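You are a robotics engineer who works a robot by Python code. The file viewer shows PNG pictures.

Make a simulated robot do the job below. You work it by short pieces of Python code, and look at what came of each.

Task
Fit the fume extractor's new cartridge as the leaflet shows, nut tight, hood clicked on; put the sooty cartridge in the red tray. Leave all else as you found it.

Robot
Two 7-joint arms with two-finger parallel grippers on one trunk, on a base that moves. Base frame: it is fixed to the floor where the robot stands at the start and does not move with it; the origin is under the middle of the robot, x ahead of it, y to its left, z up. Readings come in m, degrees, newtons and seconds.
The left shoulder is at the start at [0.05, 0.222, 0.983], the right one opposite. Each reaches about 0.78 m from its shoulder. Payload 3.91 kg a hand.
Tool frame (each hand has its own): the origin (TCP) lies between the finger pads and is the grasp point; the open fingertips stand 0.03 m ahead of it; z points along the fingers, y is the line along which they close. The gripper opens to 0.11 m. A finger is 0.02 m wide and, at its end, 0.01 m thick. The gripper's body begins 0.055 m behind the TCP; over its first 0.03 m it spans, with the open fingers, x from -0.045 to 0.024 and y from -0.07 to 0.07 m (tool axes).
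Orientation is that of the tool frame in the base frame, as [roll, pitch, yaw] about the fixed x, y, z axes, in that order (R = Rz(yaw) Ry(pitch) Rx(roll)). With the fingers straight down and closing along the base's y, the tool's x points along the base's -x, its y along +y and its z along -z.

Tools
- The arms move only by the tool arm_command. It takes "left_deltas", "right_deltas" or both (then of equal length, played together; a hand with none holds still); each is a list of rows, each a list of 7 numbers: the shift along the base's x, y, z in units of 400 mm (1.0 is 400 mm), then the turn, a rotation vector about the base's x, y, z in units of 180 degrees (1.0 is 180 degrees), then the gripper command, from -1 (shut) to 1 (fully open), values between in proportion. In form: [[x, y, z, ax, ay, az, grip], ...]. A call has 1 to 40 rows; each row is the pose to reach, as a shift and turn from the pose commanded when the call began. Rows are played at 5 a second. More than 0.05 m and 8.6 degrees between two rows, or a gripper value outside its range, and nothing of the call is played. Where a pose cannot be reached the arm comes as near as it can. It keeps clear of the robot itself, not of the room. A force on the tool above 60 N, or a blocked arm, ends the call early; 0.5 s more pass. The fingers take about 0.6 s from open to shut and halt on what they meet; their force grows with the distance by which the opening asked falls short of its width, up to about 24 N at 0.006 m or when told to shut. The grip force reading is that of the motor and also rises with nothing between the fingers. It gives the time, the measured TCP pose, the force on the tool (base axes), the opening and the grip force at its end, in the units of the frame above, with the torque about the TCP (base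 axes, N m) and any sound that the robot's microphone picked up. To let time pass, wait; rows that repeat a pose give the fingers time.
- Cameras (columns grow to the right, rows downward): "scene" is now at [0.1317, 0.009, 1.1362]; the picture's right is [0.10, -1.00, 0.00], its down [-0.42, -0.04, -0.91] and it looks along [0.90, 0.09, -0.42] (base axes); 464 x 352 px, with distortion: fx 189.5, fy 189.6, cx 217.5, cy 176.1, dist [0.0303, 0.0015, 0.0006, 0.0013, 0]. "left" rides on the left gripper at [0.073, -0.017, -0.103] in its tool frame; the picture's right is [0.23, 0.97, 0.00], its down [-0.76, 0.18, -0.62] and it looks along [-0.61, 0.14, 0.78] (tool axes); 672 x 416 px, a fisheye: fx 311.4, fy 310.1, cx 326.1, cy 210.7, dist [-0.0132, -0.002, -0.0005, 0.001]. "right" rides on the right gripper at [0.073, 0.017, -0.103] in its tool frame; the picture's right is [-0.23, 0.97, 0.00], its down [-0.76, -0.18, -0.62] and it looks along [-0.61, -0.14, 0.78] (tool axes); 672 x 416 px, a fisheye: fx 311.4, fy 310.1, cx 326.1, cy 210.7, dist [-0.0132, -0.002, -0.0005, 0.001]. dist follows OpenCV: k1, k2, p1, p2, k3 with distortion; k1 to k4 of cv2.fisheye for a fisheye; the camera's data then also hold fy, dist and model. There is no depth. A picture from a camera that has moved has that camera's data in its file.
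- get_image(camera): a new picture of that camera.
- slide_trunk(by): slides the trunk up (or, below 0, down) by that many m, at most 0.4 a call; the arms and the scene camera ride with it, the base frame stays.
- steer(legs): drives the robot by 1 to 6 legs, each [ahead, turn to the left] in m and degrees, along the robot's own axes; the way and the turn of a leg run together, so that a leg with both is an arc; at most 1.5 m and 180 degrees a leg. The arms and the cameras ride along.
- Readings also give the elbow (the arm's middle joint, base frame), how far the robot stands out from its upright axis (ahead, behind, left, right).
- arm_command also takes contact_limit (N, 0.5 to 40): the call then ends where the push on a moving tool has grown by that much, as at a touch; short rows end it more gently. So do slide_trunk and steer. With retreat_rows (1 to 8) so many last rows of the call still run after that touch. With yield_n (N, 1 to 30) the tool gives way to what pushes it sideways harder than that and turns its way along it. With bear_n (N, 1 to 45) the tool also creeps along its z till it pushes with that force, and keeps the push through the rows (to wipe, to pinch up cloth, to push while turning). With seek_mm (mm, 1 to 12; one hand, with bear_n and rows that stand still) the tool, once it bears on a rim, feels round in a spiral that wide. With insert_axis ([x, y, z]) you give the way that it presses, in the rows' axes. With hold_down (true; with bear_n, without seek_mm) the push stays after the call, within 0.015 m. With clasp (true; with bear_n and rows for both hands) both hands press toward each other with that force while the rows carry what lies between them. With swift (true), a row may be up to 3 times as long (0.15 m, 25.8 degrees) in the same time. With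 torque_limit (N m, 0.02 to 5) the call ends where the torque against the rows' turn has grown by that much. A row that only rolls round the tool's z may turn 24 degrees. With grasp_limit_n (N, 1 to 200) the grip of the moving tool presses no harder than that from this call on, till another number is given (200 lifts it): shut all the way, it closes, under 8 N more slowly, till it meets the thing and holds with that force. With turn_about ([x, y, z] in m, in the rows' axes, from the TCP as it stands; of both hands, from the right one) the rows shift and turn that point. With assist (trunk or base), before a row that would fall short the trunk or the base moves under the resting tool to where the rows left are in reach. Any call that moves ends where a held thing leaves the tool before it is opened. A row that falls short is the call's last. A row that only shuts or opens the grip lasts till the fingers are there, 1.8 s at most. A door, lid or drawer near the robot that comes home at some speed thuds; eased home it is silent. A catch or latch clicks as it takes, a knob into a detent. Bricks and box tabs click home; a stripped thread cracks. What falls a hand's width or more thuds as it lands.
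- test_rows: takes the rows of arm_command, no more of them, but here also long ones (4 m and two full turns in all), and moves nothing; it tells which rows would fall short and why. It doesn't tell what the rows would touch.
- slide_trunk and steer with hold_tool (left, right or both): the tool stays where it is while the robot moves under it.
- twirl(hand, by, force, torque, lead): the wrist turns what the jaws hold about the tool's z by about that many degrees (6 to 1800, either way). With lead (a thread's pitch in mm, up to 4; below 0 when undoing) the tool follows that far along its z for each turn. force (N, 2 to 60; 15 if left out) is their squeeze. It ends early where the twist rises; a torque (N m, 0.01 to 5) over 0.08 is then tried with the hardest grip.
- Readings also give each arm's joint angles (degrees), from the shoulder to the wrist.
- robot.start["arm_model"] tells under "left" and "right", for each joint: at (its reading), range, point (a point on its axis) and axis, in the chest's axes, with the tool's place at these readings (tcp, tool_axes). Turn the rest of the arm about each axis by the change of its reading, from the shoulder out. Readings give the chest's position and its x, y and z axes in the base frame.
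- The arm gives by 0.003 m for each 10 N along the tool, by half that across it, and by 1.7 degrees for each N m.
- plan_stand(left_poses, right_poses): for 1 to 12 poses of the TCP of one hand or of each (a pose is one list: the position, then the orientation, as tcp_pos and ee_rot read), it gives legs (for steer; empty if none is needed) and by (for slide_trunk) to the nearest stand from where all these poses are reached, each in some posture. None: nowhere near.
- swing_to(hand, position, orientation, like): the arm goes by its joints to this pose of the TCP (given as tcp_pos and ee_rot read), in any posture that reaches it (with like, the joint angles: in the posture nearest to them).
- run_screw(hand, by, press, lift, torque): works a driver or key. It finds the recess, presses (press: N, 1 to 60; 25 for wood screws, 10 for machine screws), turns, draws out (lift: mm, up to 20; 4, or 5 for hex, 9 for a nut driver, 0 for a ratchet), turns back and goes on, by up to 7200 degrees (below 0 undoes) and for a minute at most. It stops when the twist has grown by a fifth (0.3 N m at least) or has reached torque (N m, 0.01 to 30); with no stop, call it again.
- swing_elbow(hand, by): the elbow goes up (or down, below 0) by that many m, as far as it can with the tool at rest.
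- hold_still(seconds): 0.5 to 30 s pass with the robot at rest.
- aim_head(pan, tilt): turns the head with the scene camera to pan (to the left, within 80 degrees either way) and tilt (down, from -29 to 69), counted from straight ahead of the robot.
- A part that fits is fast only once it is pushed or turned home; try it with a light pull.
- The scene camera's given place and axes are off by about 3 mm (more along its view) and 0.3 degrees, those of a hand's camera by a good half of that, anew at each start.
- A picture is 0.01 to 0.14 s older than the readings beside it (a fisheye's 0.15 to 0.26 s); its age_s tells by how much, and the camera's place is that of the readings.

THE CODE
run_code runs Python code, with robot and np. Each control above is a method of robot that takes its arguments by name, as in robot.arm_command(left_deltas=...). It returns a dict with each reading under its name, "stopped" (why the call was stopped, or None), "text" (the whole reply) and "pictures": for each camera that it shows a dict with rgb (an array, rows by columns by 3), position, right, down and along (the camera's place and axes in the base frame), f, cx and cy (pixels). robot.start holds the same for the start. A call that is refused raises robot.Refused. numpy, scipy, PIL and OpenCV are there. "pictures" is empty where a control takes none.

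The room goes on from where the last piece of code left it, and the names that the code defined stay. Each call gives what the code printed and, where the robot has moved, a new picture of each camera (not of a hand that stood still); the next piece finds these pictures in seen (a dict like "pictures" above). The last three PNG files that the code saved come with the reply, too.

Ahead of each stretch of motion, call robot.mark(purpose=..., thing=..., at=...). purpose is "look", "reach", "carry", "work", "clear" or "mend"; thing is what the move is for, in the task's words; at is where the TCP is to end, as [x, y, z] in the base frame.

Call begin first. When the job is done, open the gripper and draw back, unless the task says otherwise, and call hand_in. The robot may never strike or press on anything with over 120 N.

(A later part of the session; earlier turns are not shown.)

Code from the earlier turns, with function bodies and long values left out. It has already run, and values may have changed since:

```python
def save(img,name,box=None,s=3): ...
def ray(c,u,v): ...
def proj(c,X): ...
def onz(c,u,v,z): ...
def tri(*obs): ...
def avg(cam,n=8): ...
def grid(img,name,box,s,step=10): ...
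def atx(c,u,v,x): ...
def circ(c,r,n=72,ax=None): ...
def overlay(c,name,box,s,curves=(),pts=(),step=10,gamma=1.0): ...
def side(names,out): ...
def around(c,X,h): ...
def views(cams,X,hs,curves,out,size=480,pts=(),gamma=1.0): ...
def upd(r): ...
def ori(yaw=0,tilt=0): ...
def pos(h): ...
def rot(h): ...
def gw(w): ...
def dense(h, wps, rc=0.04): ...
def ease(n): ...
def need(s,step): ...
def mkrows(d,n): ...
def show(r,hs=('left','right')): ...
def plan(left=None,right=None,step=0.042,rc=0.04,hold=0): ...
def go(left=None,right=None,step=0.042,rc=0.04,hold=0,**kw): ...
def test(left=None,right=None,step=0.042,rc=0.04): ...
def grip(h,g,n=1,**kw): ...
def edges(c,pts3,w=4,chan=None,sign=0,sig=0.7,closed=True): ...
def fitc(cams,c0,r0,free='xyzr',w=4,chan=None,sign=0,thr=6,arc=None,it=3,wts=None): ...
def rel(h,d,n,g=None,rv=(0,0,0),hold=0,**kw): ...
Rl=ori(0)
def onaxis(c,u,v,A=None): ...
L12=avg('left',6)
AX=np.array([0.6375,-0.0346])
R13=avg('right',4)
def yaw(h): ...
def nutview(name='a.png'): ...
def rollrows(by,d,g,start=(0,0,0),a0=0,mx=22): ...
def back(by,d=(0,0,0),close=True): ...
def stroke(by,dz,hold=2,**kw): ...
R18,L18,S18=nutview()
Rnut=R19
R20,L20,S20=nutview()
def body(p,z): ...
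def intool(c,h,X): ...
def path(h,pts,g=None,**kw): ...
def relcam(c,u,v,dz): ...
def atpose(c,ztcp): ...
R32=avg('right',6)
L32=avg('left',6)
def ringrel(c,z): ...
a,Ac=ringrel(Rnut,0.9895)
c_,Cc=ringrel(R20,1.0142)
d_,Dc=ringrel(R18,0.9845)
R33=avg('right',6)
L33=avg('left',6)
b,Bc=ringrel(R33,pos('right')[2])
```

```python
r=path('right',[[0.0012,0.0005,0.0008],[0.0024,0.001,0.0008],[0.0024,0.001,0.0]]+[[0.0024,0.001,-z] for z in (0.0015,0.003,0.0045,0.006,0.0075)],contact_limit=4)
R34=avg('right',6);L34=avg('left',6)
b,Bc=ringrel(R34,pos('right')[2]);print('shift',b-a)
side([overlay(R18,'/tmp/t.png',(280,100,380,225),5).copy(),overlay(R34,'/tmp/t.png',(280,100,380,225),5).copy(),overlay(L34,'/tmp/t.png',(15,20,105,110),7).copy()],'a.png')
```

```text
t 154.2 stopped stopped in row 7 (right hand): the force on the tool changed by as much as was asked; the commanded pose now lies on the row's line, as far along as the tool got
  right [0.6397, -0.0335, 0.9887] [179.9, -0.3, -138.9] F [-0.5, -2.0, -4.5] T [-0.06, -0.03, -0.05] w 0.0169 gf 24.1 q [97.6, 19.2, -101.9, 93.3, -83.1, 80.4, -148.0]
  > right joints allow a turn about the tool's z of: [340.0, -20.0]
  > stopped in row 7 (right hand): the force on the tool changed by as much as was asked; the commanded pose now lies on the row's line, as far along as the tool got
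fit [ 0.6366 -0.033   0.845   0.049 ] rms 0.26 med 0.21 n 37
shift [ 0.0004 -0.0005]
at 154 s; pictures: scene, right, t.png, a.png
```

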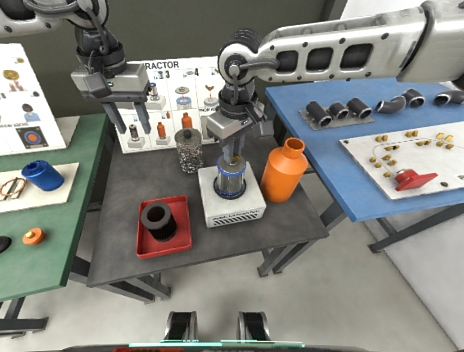

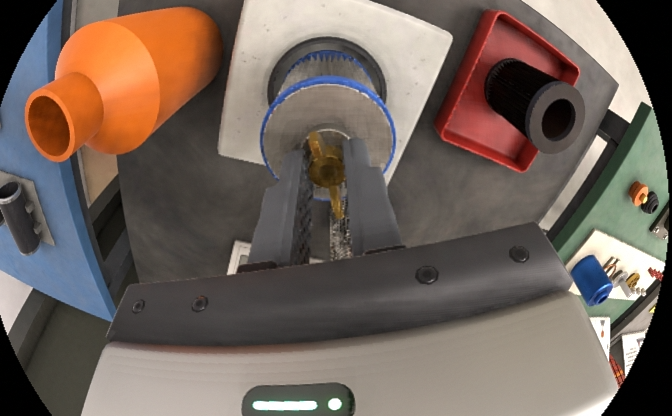

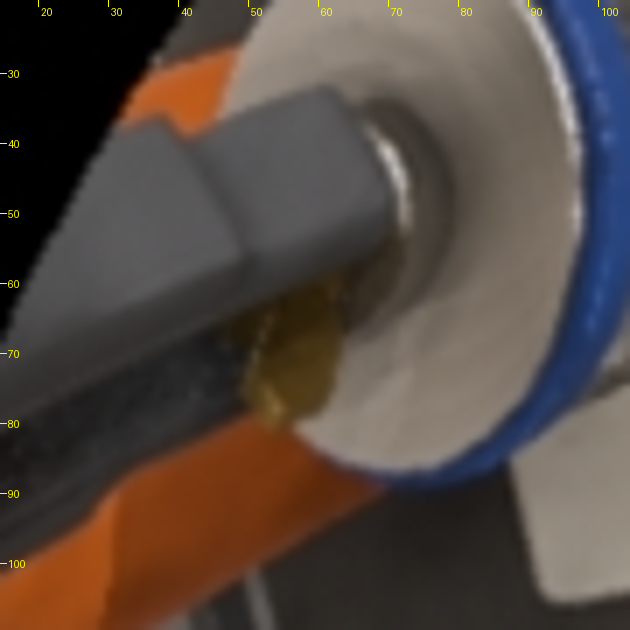

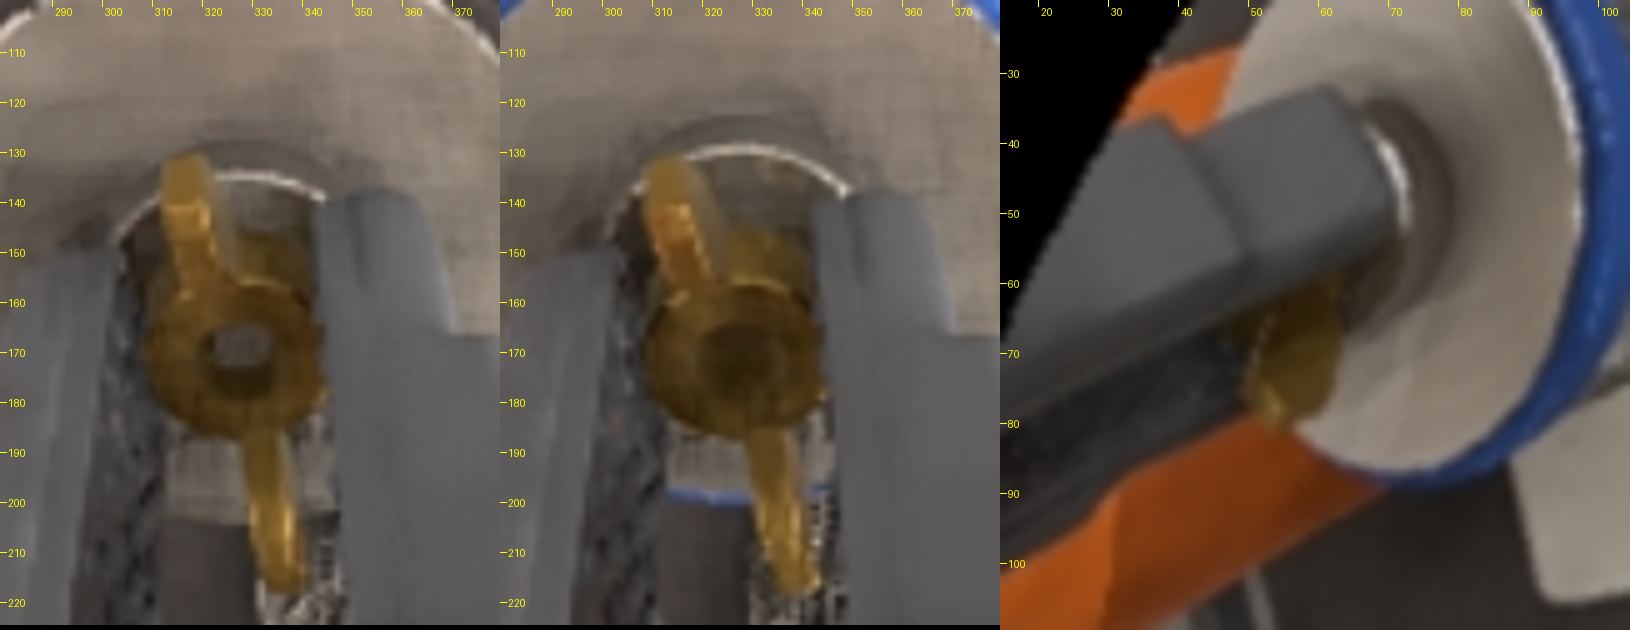

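```python
robot.mark(purpose="work",thing="wing nut",at=[0.6385,-0.034,0.983])
rows=rollrows(-290,(-0.0003,-0.0003,-0.003),-1.0);rows+=[rows[-1]]*2
print(robot.test_rows(right_deltas=rows)['text'])
r=upd(robot.arm_command(right_deltas=rows,torque_limit=0.16));show(r,['right'])
R35,L35,S35=nutview();print(yaw('right'))
```

```text
every row is in reach
t 157.5 stopped None
  right [0.6384, -0.0343, 0.988] [-179.8, 0.0, -68.6] F [1.7, -2.4, 0.2] T [-0.09, -0.01, 0.04] w 0.0168 gf 23.9 q [110.2, 14.8, -118.5, 93.6, -70.5, 66.9, 138.8]
  > right joints allow a turn about the tool's z of: [50.0, -310.0]
111.4
at 158 s; pictures: scene, right, t.png, a.png
```

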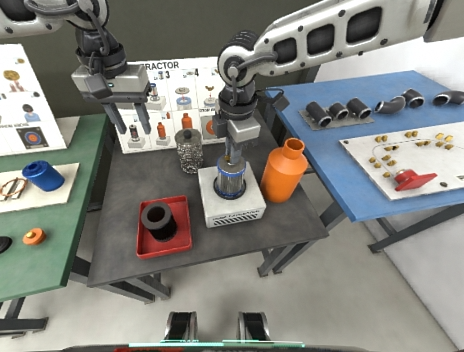

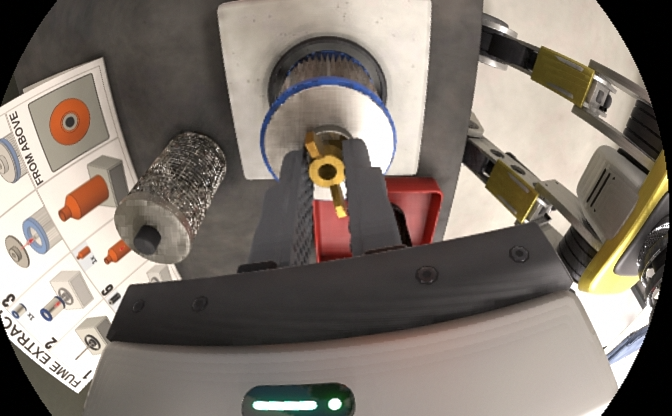

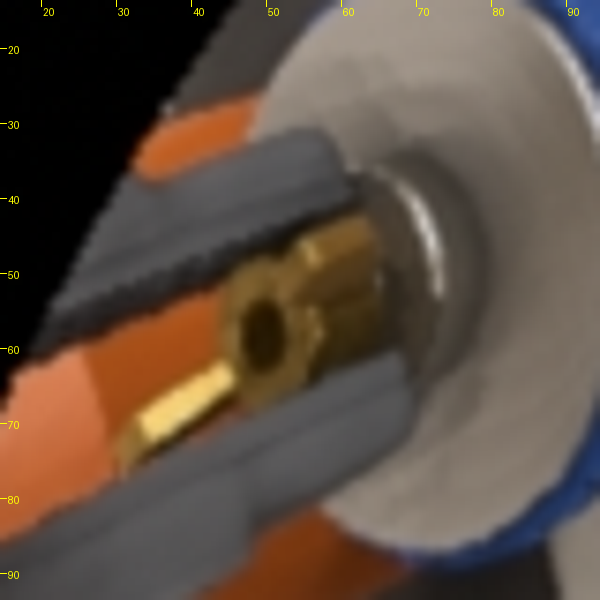

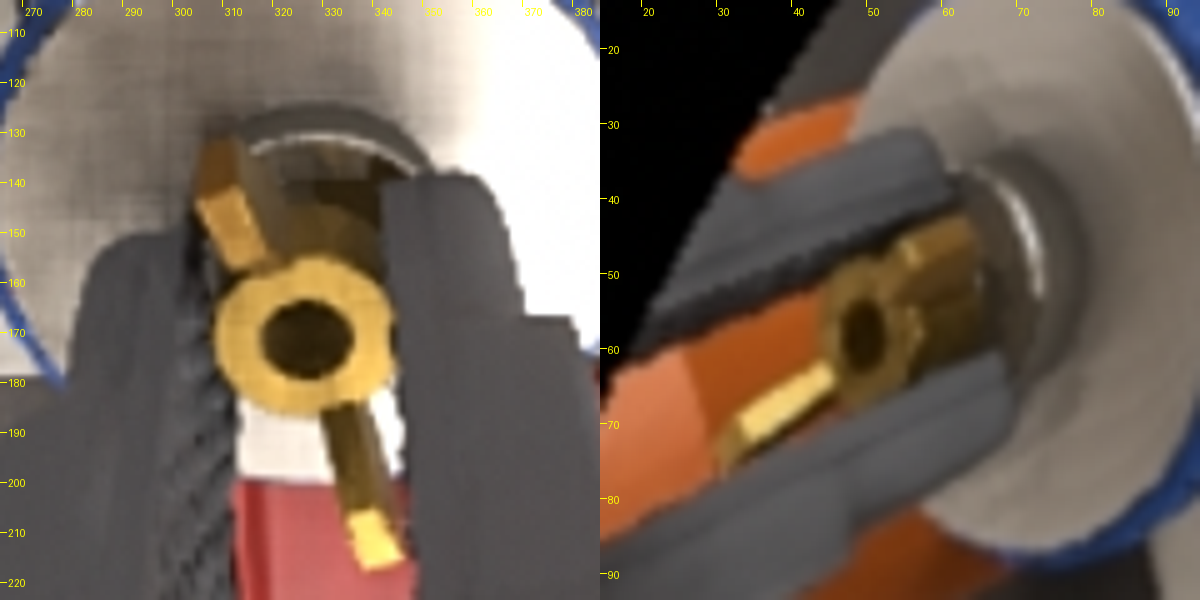

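```python
on=290
for i in range(5):
    back(190 if i==0 else 180,(0,-0.0002 if i==0 else 0,0))
    r=stroke(-190 if i==0 else -180,-0.0006,hold=0,torque_limit=0.16); on+=190 if i==0 else 180
    if r['stopped'] or 'heard' in r['text'] or abs(r['right_wrist_torque'][2])>0.13: break
print('on',on,yaw('right'))
R36,L36,S36=nutview()
```

```text
t 161.1 stopped None
  right [0.638, -0.0338, 0.9877] [179.9, 0.2, 121.4] F [1.4, 0.8, 0.8] T [0.02, -0.04, -0.01] w 0.0169 gf 24.1 q [100.4, 18.6, -105.9, 93.8, -81.0, 77.1, -48.3]
  > right joints allow a turn about the tool's z of: [240.0, -120.0]
t 163.4 stopped None
  right [0.6375, -0.0341, 0.9867] [-179.9, -0.2, -69.0] F [2.1, -0.9, 0.3] T [-0.03, 0.02, 0.08] w 0.0169 gf 23.5 q [110.3, 14.9, -118.4, 93.6, -70.4, 67.2, 139.0]
  > right joints allow a turn about the tool's z of: [50.0, -310.0]
t 166.7 stopped None
  right [0.6379, -0.0331, 0.9841] [179.6, 0.2, 111.6] F [3.3, 2.0, -0.4] T [0.02, -0.03, 0.02] w 0.0169 gf 24.0 q [100.2, 18.7, -105.6, 93.9, -81.3, 77.2, -38.3]
  > right joints allow a turn about the tool's z of: [230.0, -130.0]
t 169.0 stopped None
  right [0.6376, -0.0344, 0.9841] [-179.6, 0.0, -68.7] F [2.6, 1.9, 0.0] T [-0.06, 0.02, 0.02] w 0.0169 gf 24.0 q [110.1, 15.3, -118.2, 94.0, -70.8, 67.0, 139.0]
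  > right joints allow a turn about the tool's z of: [50.0, -310.0]
t 172.5 stopped None
  right [0.6376, -0.0339, 0.9868] [179.8, 0.2, 111.1] F [3.3, 3.3, -0.9] T [0.04, -0.06, 0.05] w 0.0169 gf 23.9 q [99.9, 18.8, -105.5, 93.9, -81.6, 77.3, -37.9]
  > right joints allow a turn about the tool's z of: [230.0, -130.0]
t 174.8 stopped None
  right [0.6379, -0.0335, 0.9859] [-179.7, 0.2, -68.9] F [1.1, 0.9, -0.8] T [0.05, 0.05, 0.03] w 0.0169 gf 24.1 q [109.4, 15.3, -118.0, 93.8, -71.4, 66.9, 139.2]
  > right joints allow a turn about the tool's z of: [50.0, -310.0]
t 178.3 stopped None
  right [0.6375, -0.0344, 0.9838] [179.6, 0.1, 111.3] F [1.5, 0.8, -0.6] T [-0.01, -0.03, 0.03] w 0.0169 gf 23.8 q [100.5, 18.8, -106.0, 94.0, -81.1, 76.8, -38.2]
  > right joints allow a turn about the tool's z of: [230.0, -130.0]
t 180.5 stopped None
  right [0.6379, -0.0341, 0.9835] [-179.8, -0.1, -68.9] F [3.7, 3.1, 0.1] T [-0.03, -0.04, 0.06] w 0.0169 gf 23.8 q [109.3, 15.4, -117.7, 93.9, -71.7, 67.4, 139.5]
  > right joints allow a turn about the tool's z of: [50.0, -310.0]
t 184.5 stopped None
  right [0.6386, -0.0349, 0.9842] [-180.0, 0.2, 111.6] F [-0.1, 0.2, -0.1] T [-0.01, -0.06, -0.02] w 0.0169 gf 24.3 q [99.6, 18.8, -105.5, 93.5, -81.5, 77.4, -38.6]
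  > right joints allow a turn about the tool's z of: [230.0, -130.0]
t 186.7 stopped None
  right [0.639, -0.0334, 0.9827] [-179.8, 0.4, -69.0] F [2.9, 3.5, 0.4] T [-0.05, 0.0, 0.04] w 0.0169 gf 23.8 q [108.2, 15.9, -116.3, 93.9, -72.7, 68.2, 139.8]
  > right joints allow a turn about the tool's z of: [50.0, -310.0]
on 1200 111.00000000000001
at 187 s; pictures: scene, right, t.png, a.png
```

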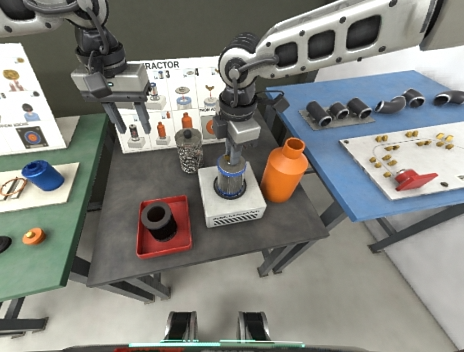

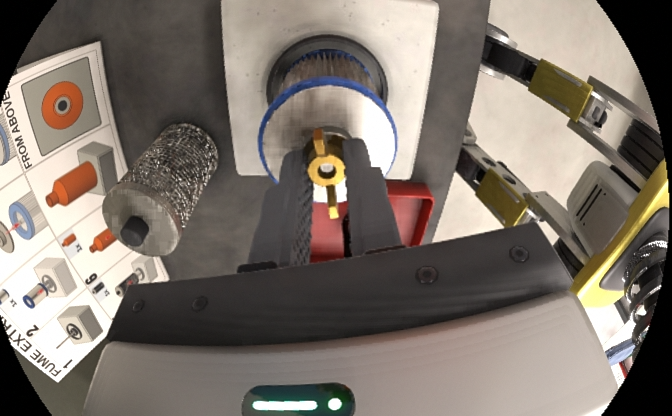

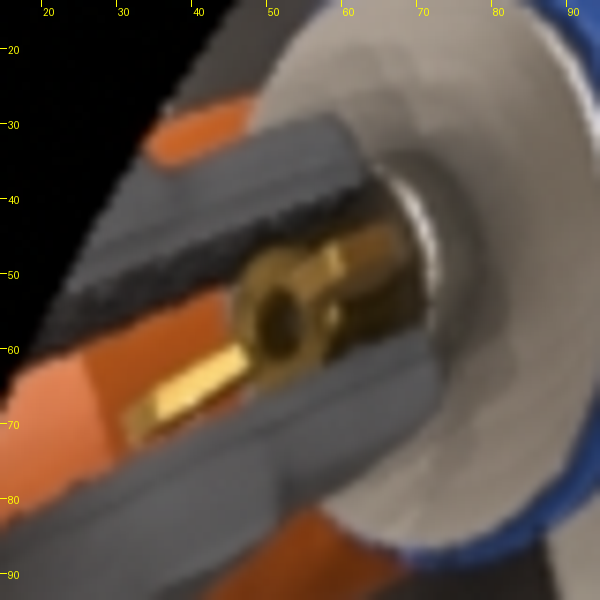

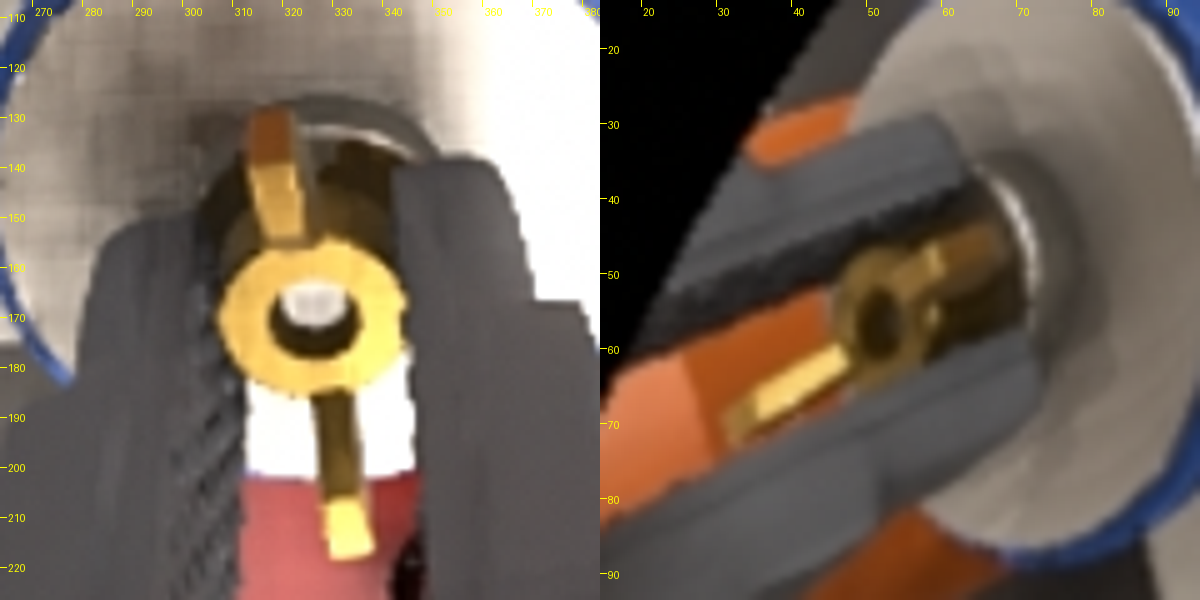

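```python
for i in range(3):
    back(180,(0.0004,0.0004,0.0003) if i==0 else (0,0,0.0003))
    rows=rollrows(-180,(0,0,-0.0005),-1.0,mx=15)
    r=upd(robot.arm_command(right_deltas=rows,torque_limit=0.14));show(r,['right']); on+=180
    if r['stopped'] or 'heard' in r['text'] or abs(r['right_wrist_torque'][2])>0.12: break
print('on',on,yaw('right'))
R37,L37,S37=nutview()
```

```text
t 190.5 stopped None
  right [0.6392, -0.0338, 0.9824] [180.0, 0.2, 111.5] F [0.0, 0.6, -0.5] T [-0.02, -0.05, 0.03] w 0.0169 gf 24.0 q [99.9, 18.6, -105.3, 93.5, -81.4, 77.6, -38.5]
  > right joints allow a turn about the tool's z of: [230.0, -130.0]
t 193.4 stopped None
  right [0.6376, -0.0343, 0.983] [180.0, 0.2, -68.7] F [3.7, -1.9, 0.2] T [0.03, -0.01, 0.06] w 0.0169 gf 24.7 q [108.3, 15.5, -116.9, 93.6, -72.5, 68.0, 139.5]
  > right joints allow a turn about the tool's z of: [50.0, -310.0]
t 196.7 stopped None
  right [0.638, -0.0338, 0.9842] [180.0, 0.2, 111.3] F [0.4, -0.1, 0.5] T [-0.03, -0.02, 0.03] w 0.0169 gf 24.2 q [99.9, 18.6, -105.5, 93.5, -81.3, 77.4, -38.3]
  > right joints allow a turn about the tool's z of: [230.0, -130.0]
t 199.8 stopped stopped in row 12 (right hand): the torque grew by the amount asked; the commanded pose is now the measured one
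  right [0.6379, -0.0339, 0.9837] [-179.7, 0.2, -59.0] F [0.5, 0.2, -0.1] T [-0.03, 0.0, -0.1] w 0.016 gf 23.6 q [107.3, 16.3, -115.1, 93.8, -73.8, 69.4, 130.2]
  > right joints allow a turn about the tool's z of: [60.0, -300.0]
  > stopped in row 12 (right hand): the torque grew by the amount asked; the commanded pose is now the measured one
on 1560 121.0
at 200 s; pictures: scene, right, t.png, a.png
```

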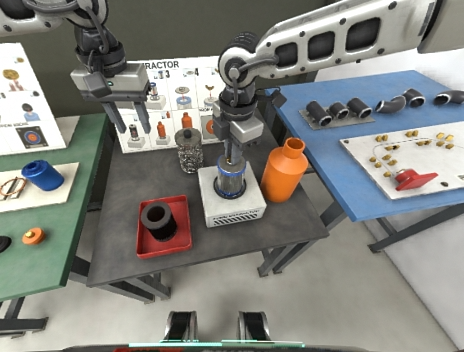

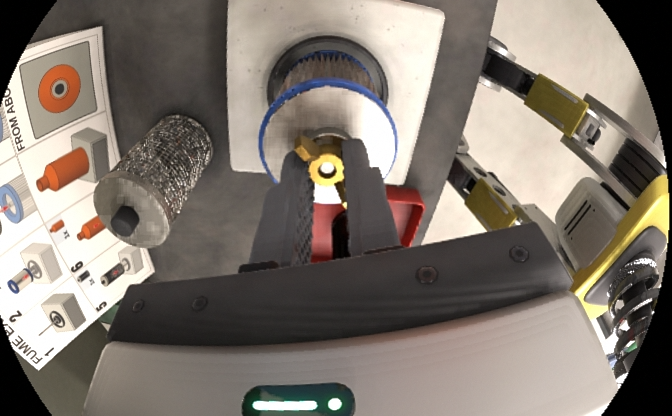

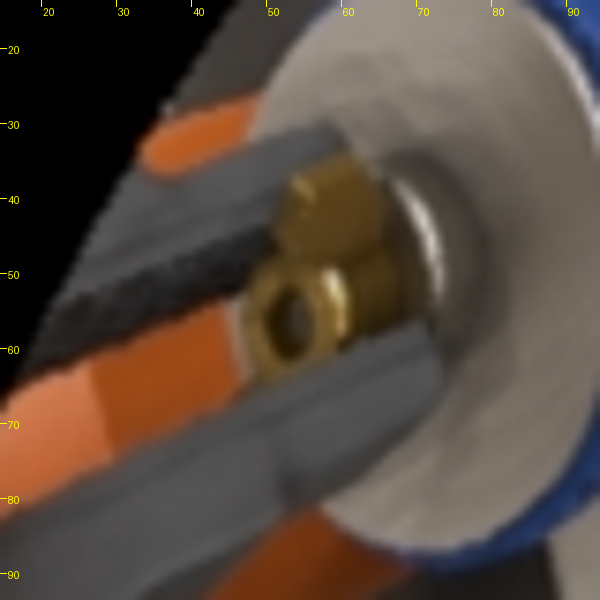

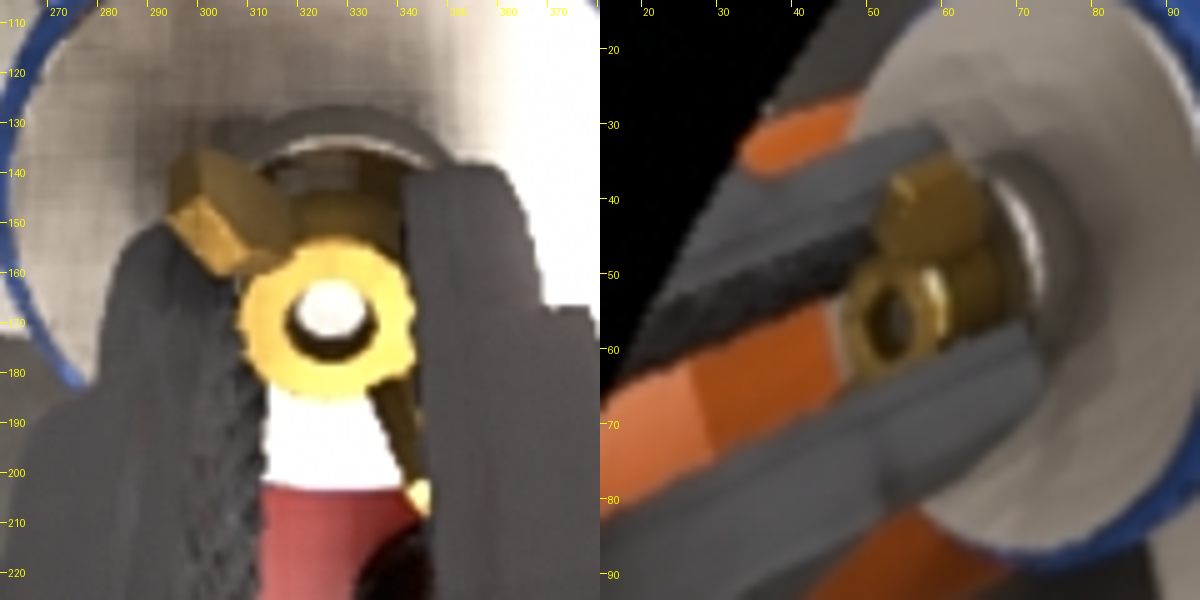

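```python
def nutangle(c,pa,pb,z=0.974):
    a=onz(c,*pa,z);b=onz(c,*pb,z);return np.degrees(np.arctan2(*(a-b)[1::-1]))
rows=rollrows(-40,(0,0,0),-1.0,mx=3)
r=upd(robot.arm_command(right_deltas=rows,torque_limit=0.35));show(r,['right'])
print(yaw('right'))
R38,L38,S38=nutview()
side([overlay(L37,'/tmp/t.png',(15,20,105,110),7).copy(),overlay(L38,'/tmp/t.png',(15,20,105,110),7).copy()],'b.png')
```

```text
t 205.5 stopped stopped in row 12 (right hand): the torque grew by the amount asked; the commanded pose is now the measured one
  right [0.6376, -0.0337, 0.9832] [-179.6, 0.1, -89.5] F [-0.2, 0.5, 0.9] T [0.05, -0.06, -0.01] w 0.0165 gf 24.2 q [109.1, 15.5, -117.3, 93.9, -72.1, 67.5, 160.4]
  > right joints allow a turn about the tool's z of: [30.0, -330.0]
  > stopped in row 12 (right hand): the torque grew by the amount asked; the commanded pose is now the measured one
90.5
at 205 s; pictures: scene, right, a.png, t.png, b.png
```

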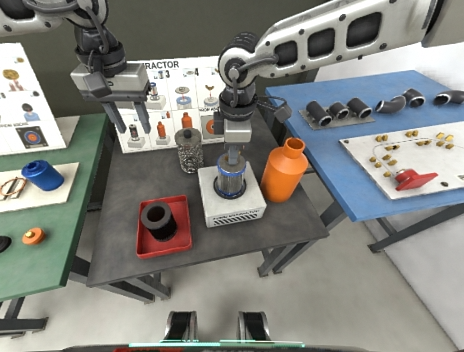

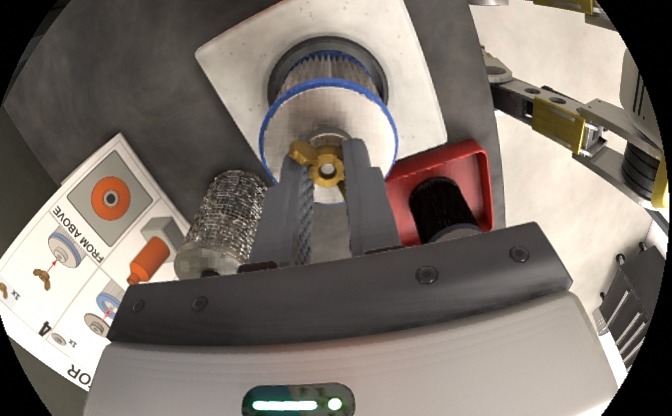

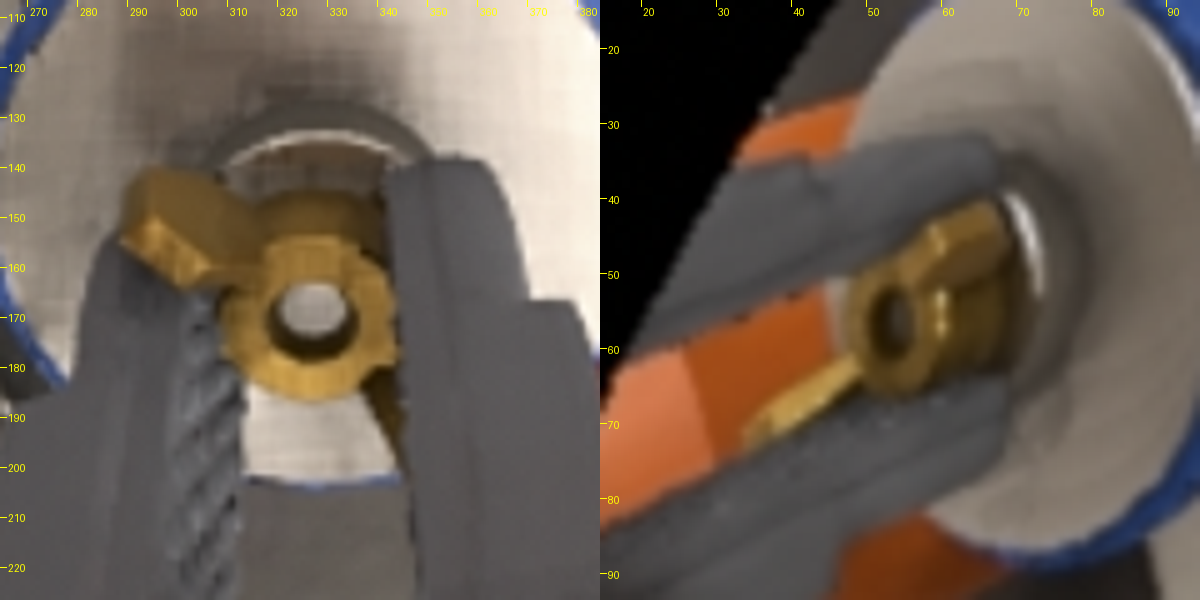

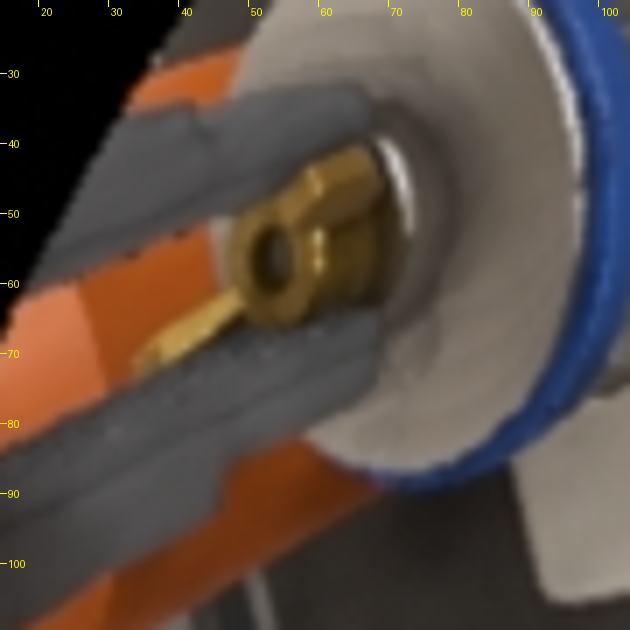

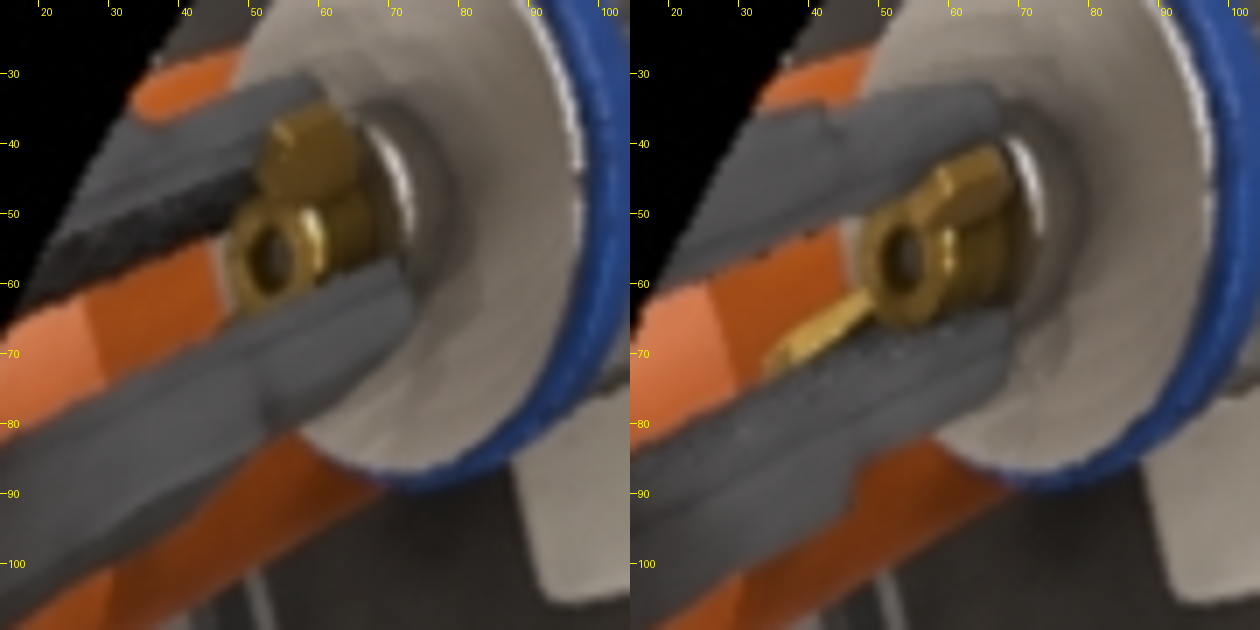

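```python
print('wing yaw now',nutangle(R38,(293,152),(327,169),0.97))
rows=rollrows(-25,(0,0,0),-1.0,mx=2.5)
print(robot.test_rows(right_deltas=rows)['text'])
```

```text
wing yaw now -43.239733805372396
every row is in reach
at 205 s; pictures: scene
```

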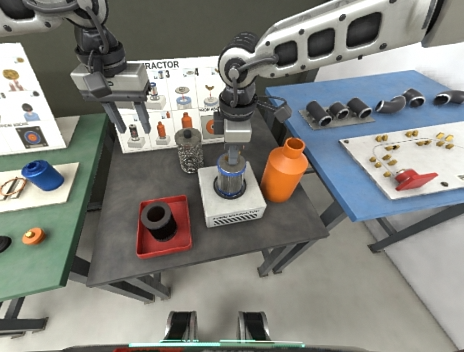

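```python
rows+= [rows[-1]]*2
r=upd(robot.arm_command(right_deltas=rows,torque_limit=0.5));show(r,['right'])
print(yaw('right'))
R39,L39,S39=nutview()
side([overlay(L12,'/tmp/t.png',(15,20,105,110),6).copy(),overlay(L38,'/tmp/t.png',(15,20,105,110),6).copy(),overlay(L39,'/tmp/t.png',(15,20,105,110),6).copy()],'b.png')
```

```text
t 208.6 stopped stopped in row 10 (right hand): the torque grew by the amount asked; the commanded pose is now the measured one
  right [0.6376, -0.0337, 0.9832] [-179.7, 0.4, -109.2] F [0.5, 0.0, -0.3] T [0.04, 0.07, 0.03] w 0.0165 gf 23.9 q [122.2, 6.3, -135.0, 94.1, -52.9, 53.2, 171.4]
  > right joints allow a turn about the tool's z of: [10.0, -350.0]
  > stopped in row 10 (right hand): the torque grew by the amount asked; the commanded pose is now the measured one
70.8
at 209 s; pictures: scene, right, a.png, t.png, b.png
```

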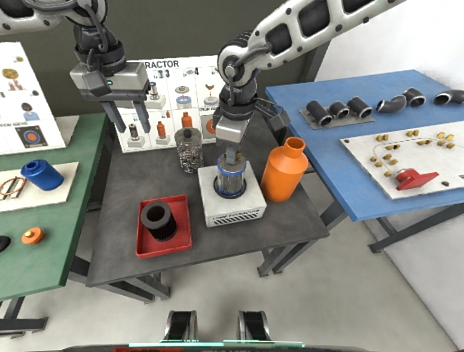

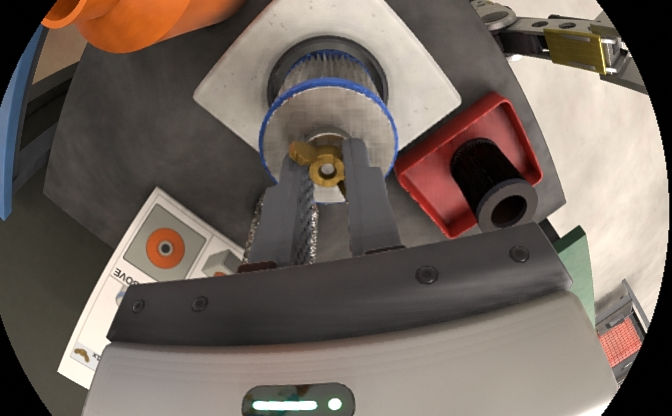

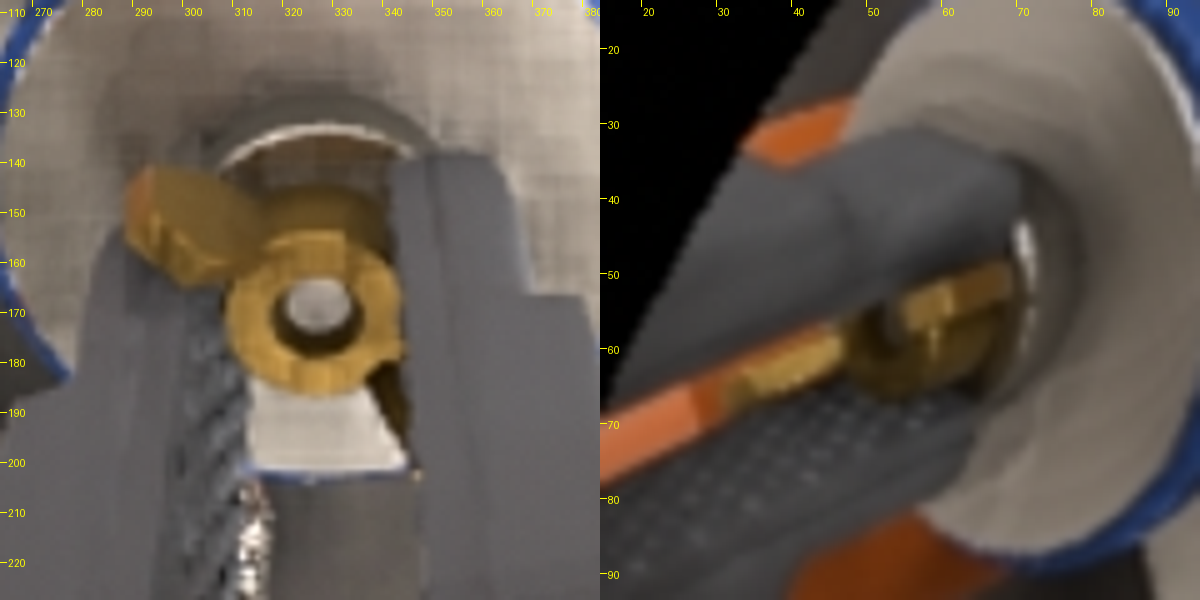

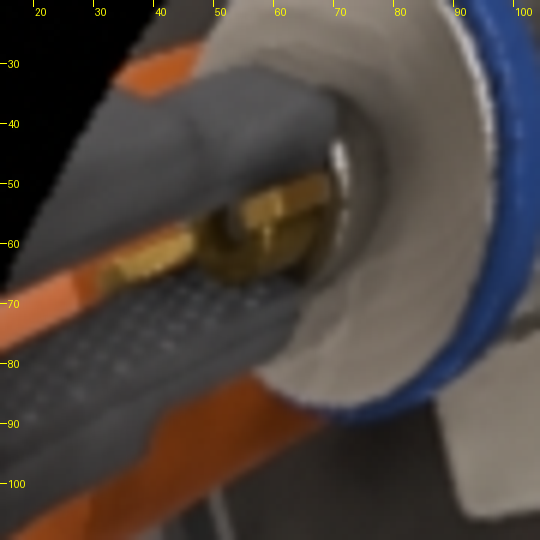

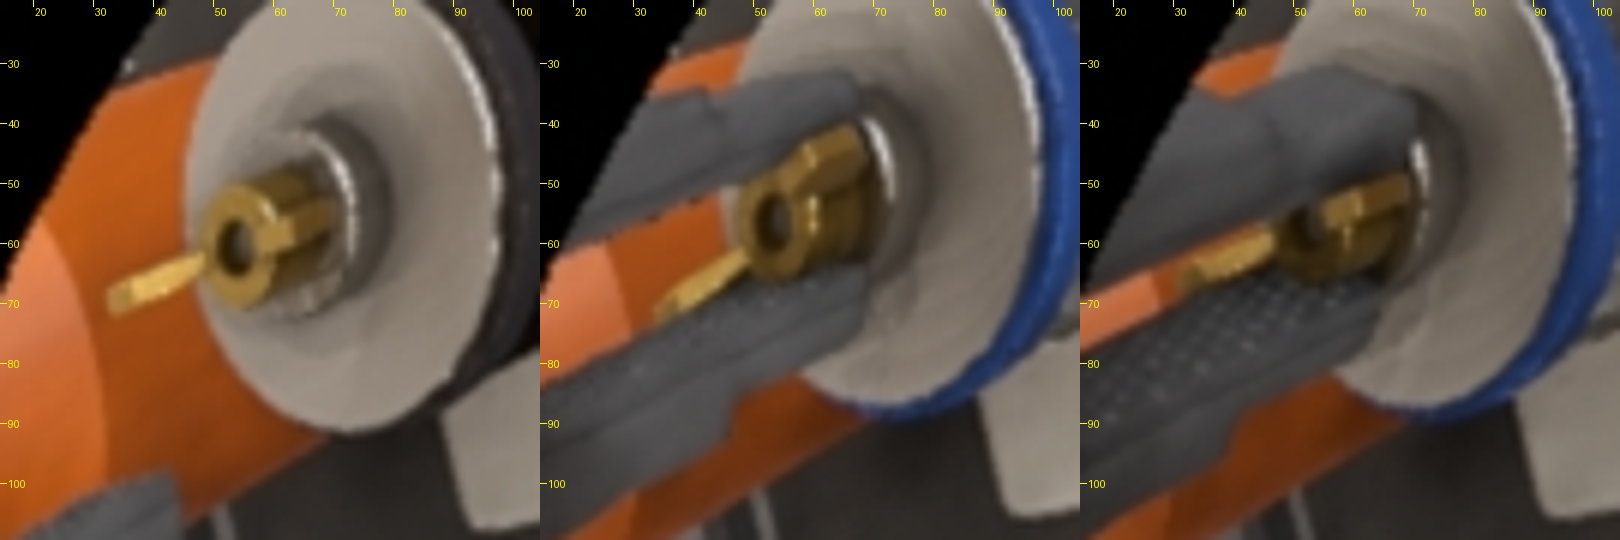

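```python
def wing(yawd,c0=AX):
    u=np.array([np.cos(np.radians(yawd)),np.sin(np.radians(yawd))])
    return np.array([np.r_[c0+u*s,0.9745] for s in np.linspace(-0.021,0.021,15)])
side([overlay(L12,'/tmp/t.png',(25,40,80,80),14,[wing(101)],step=5).copy(),overlay(L39,'/tmp/t.png',(25,36,80,76),14,[wing(101),wing(111)],step=5).copy()],'a.png')
side([overlay(R13,'/tmp/t.png',(280,120,370,225),7,[wing(101)],step=10).copy(),overlay(R39,'/tmp/t.png',(280,120,370,225),7,[wing(101),wing(111)],step=10).copy()],'b.png')
```

```text
at 209 s; pictures: a.png, t.png, b.png
```

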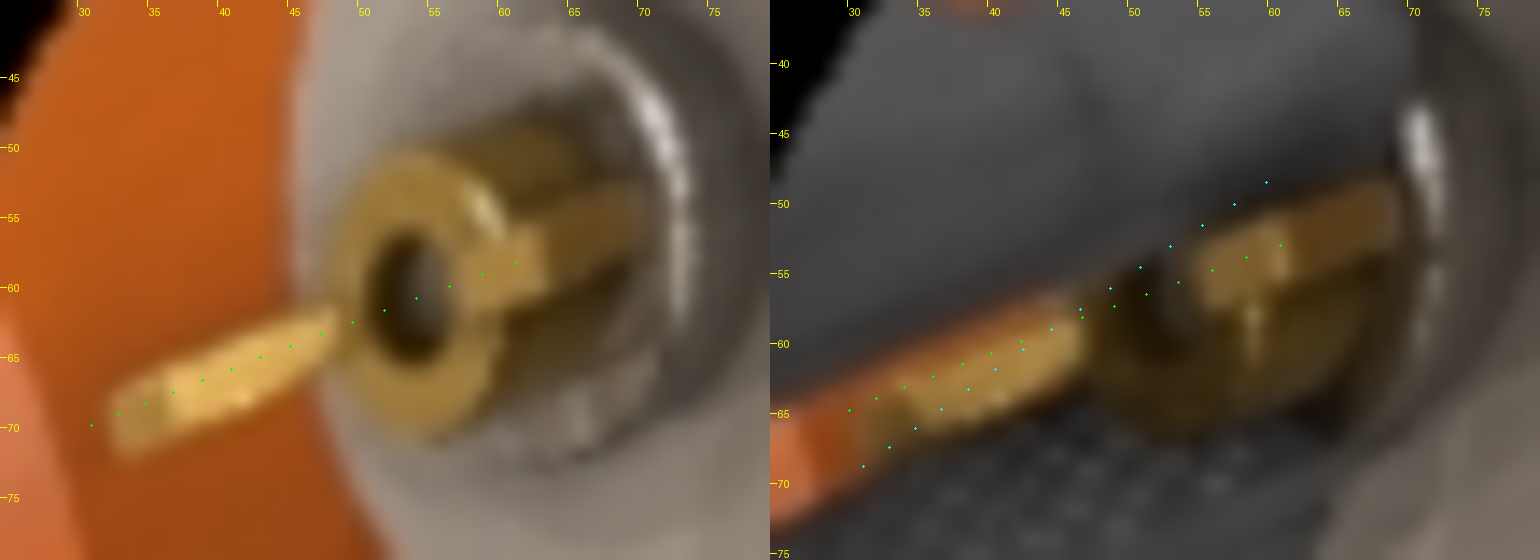

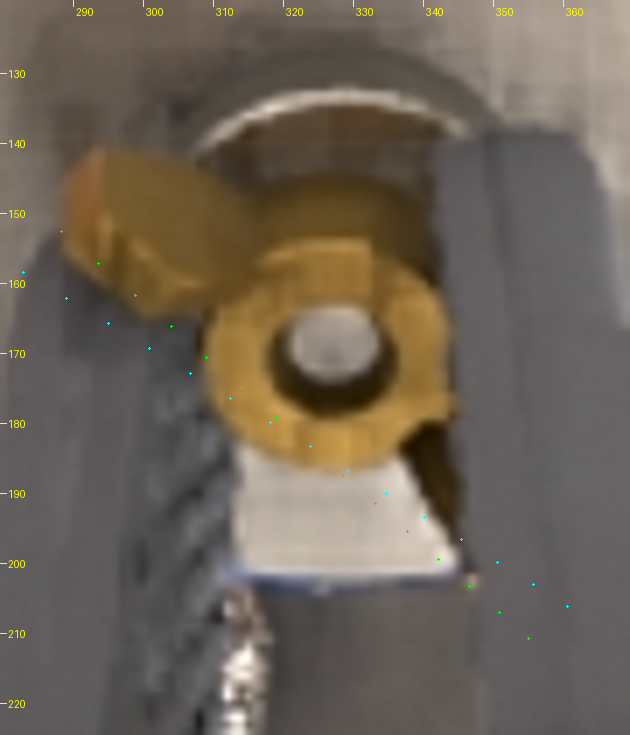

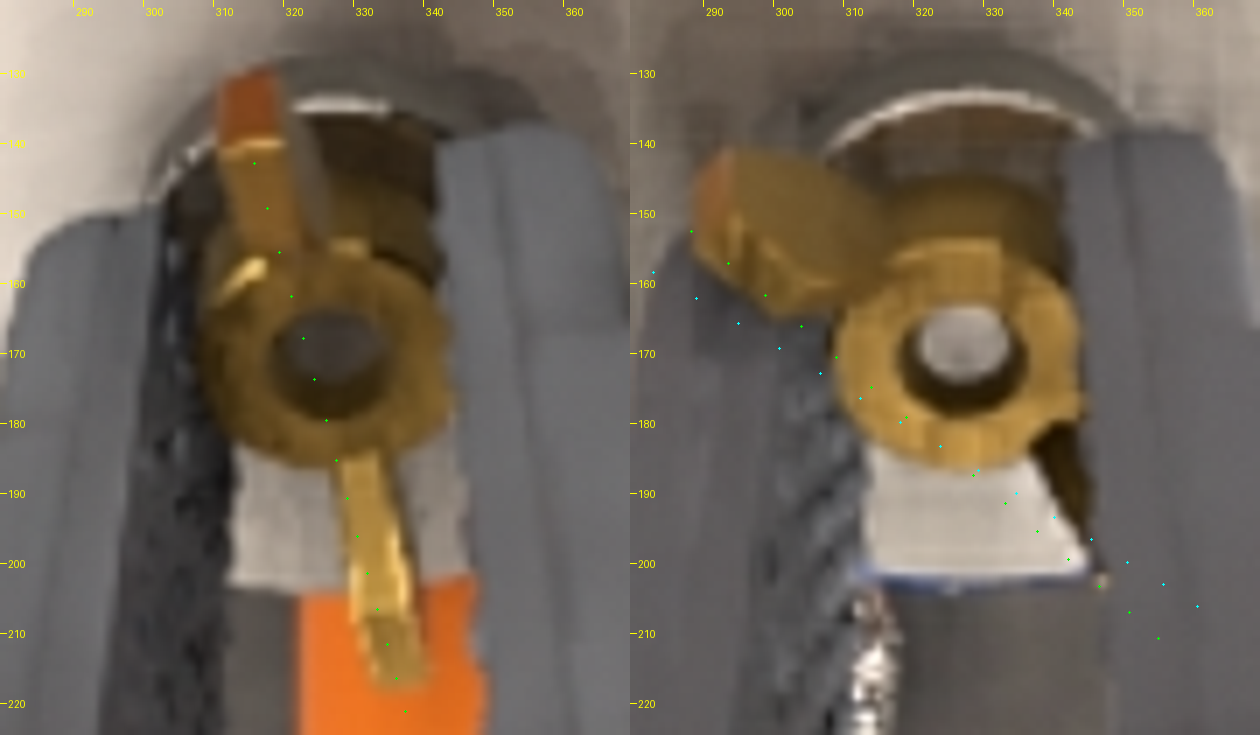

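```python
robot.mark(purpose="clear",thing="wing nut",at=[0.68,-0.215,1.06])
r=grip('right',gw(0.065))
robot.mark(purpose="reach",thing="mesh sleeve",at=[0.7852,0.0972,0.933])
a=dict(right=[([0.6376,-0.0337,1.05],ori(80),None),([0.68,-0.215,1.06],ori(192),gw(0.075))],left=[([0.785,0.097,1.03],Rl,None),([0.785,0.097,0.965],None,None)])
test(**a)
r=go(**a,hold=2,rc=0.03)
L40=avg('left',4);R40=avg('right',4);S40=avg('scene',4)
xs=fitc([L40],[0.785,0.097,0.9155],0.0122,'xy',w=6,chan=[1,1,1],sign=1,arc=(-80,80))
print(xs[:2]-L40['position'][:2])
views([L40,R40],[0.785,0.097,0.9],[90,60],[circ(xs[:3],xs[3]),circ([xs[0],xs[1],0.899],0.042)],'a.png',size=600)
views([R40,S40],[*AX,0.94],[60,30],[],'b.png',size=600)
```

```text
t 209.1 stopped None
  right [0.6375, -0.0338, 0.9831] [-179.7, 0.4, -109.2] F [-0.4, -0.1, -0.7] T [0.03, -0.02, 0.03] w 0.0651 gf 0.0 q [122.2, 6.3, -135.0, 94.0, -52.9, 53.3, 171.4]
  > right joints allow a turn about the tool's z of: [10.0, -350.0]
every row is in reach
t 213.6 stopped None
  left [0.7859, 0.0974, 0.964] [-179.8, 0.2, 180.0] F [0.4, -0.2, 0.1] T [0.0, 0.03, -0.01] w 0.0449 gf 0.0 q [90.5, 9.8, -99.9, 47.9, -83.0, 82.8, -142.8]
  right [0.6791, -0.215, 1.061] [180.0, 0.2, 12.1] F [-0.7, 0.0, 0.1] T [-0.03, 0.02, 0.0] w 0.0739 gf 0.1 q [119.6, 40.4, -120.6, 92.3, -67.8, 79.6, 32.2]
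  > left joints allow a turn about the tool's z of: [30.0, -320.0]
  > right joints allow a turn about the tool's z of: [150.0, -200.0]
fit [0.7859 0.0963 0.9155 0.0122] rms 0.55 med 0.23 n 33
[0.0737 0.0167]
at 214 s; pictures: scene, right, left, a.png, t.png, b.png
```

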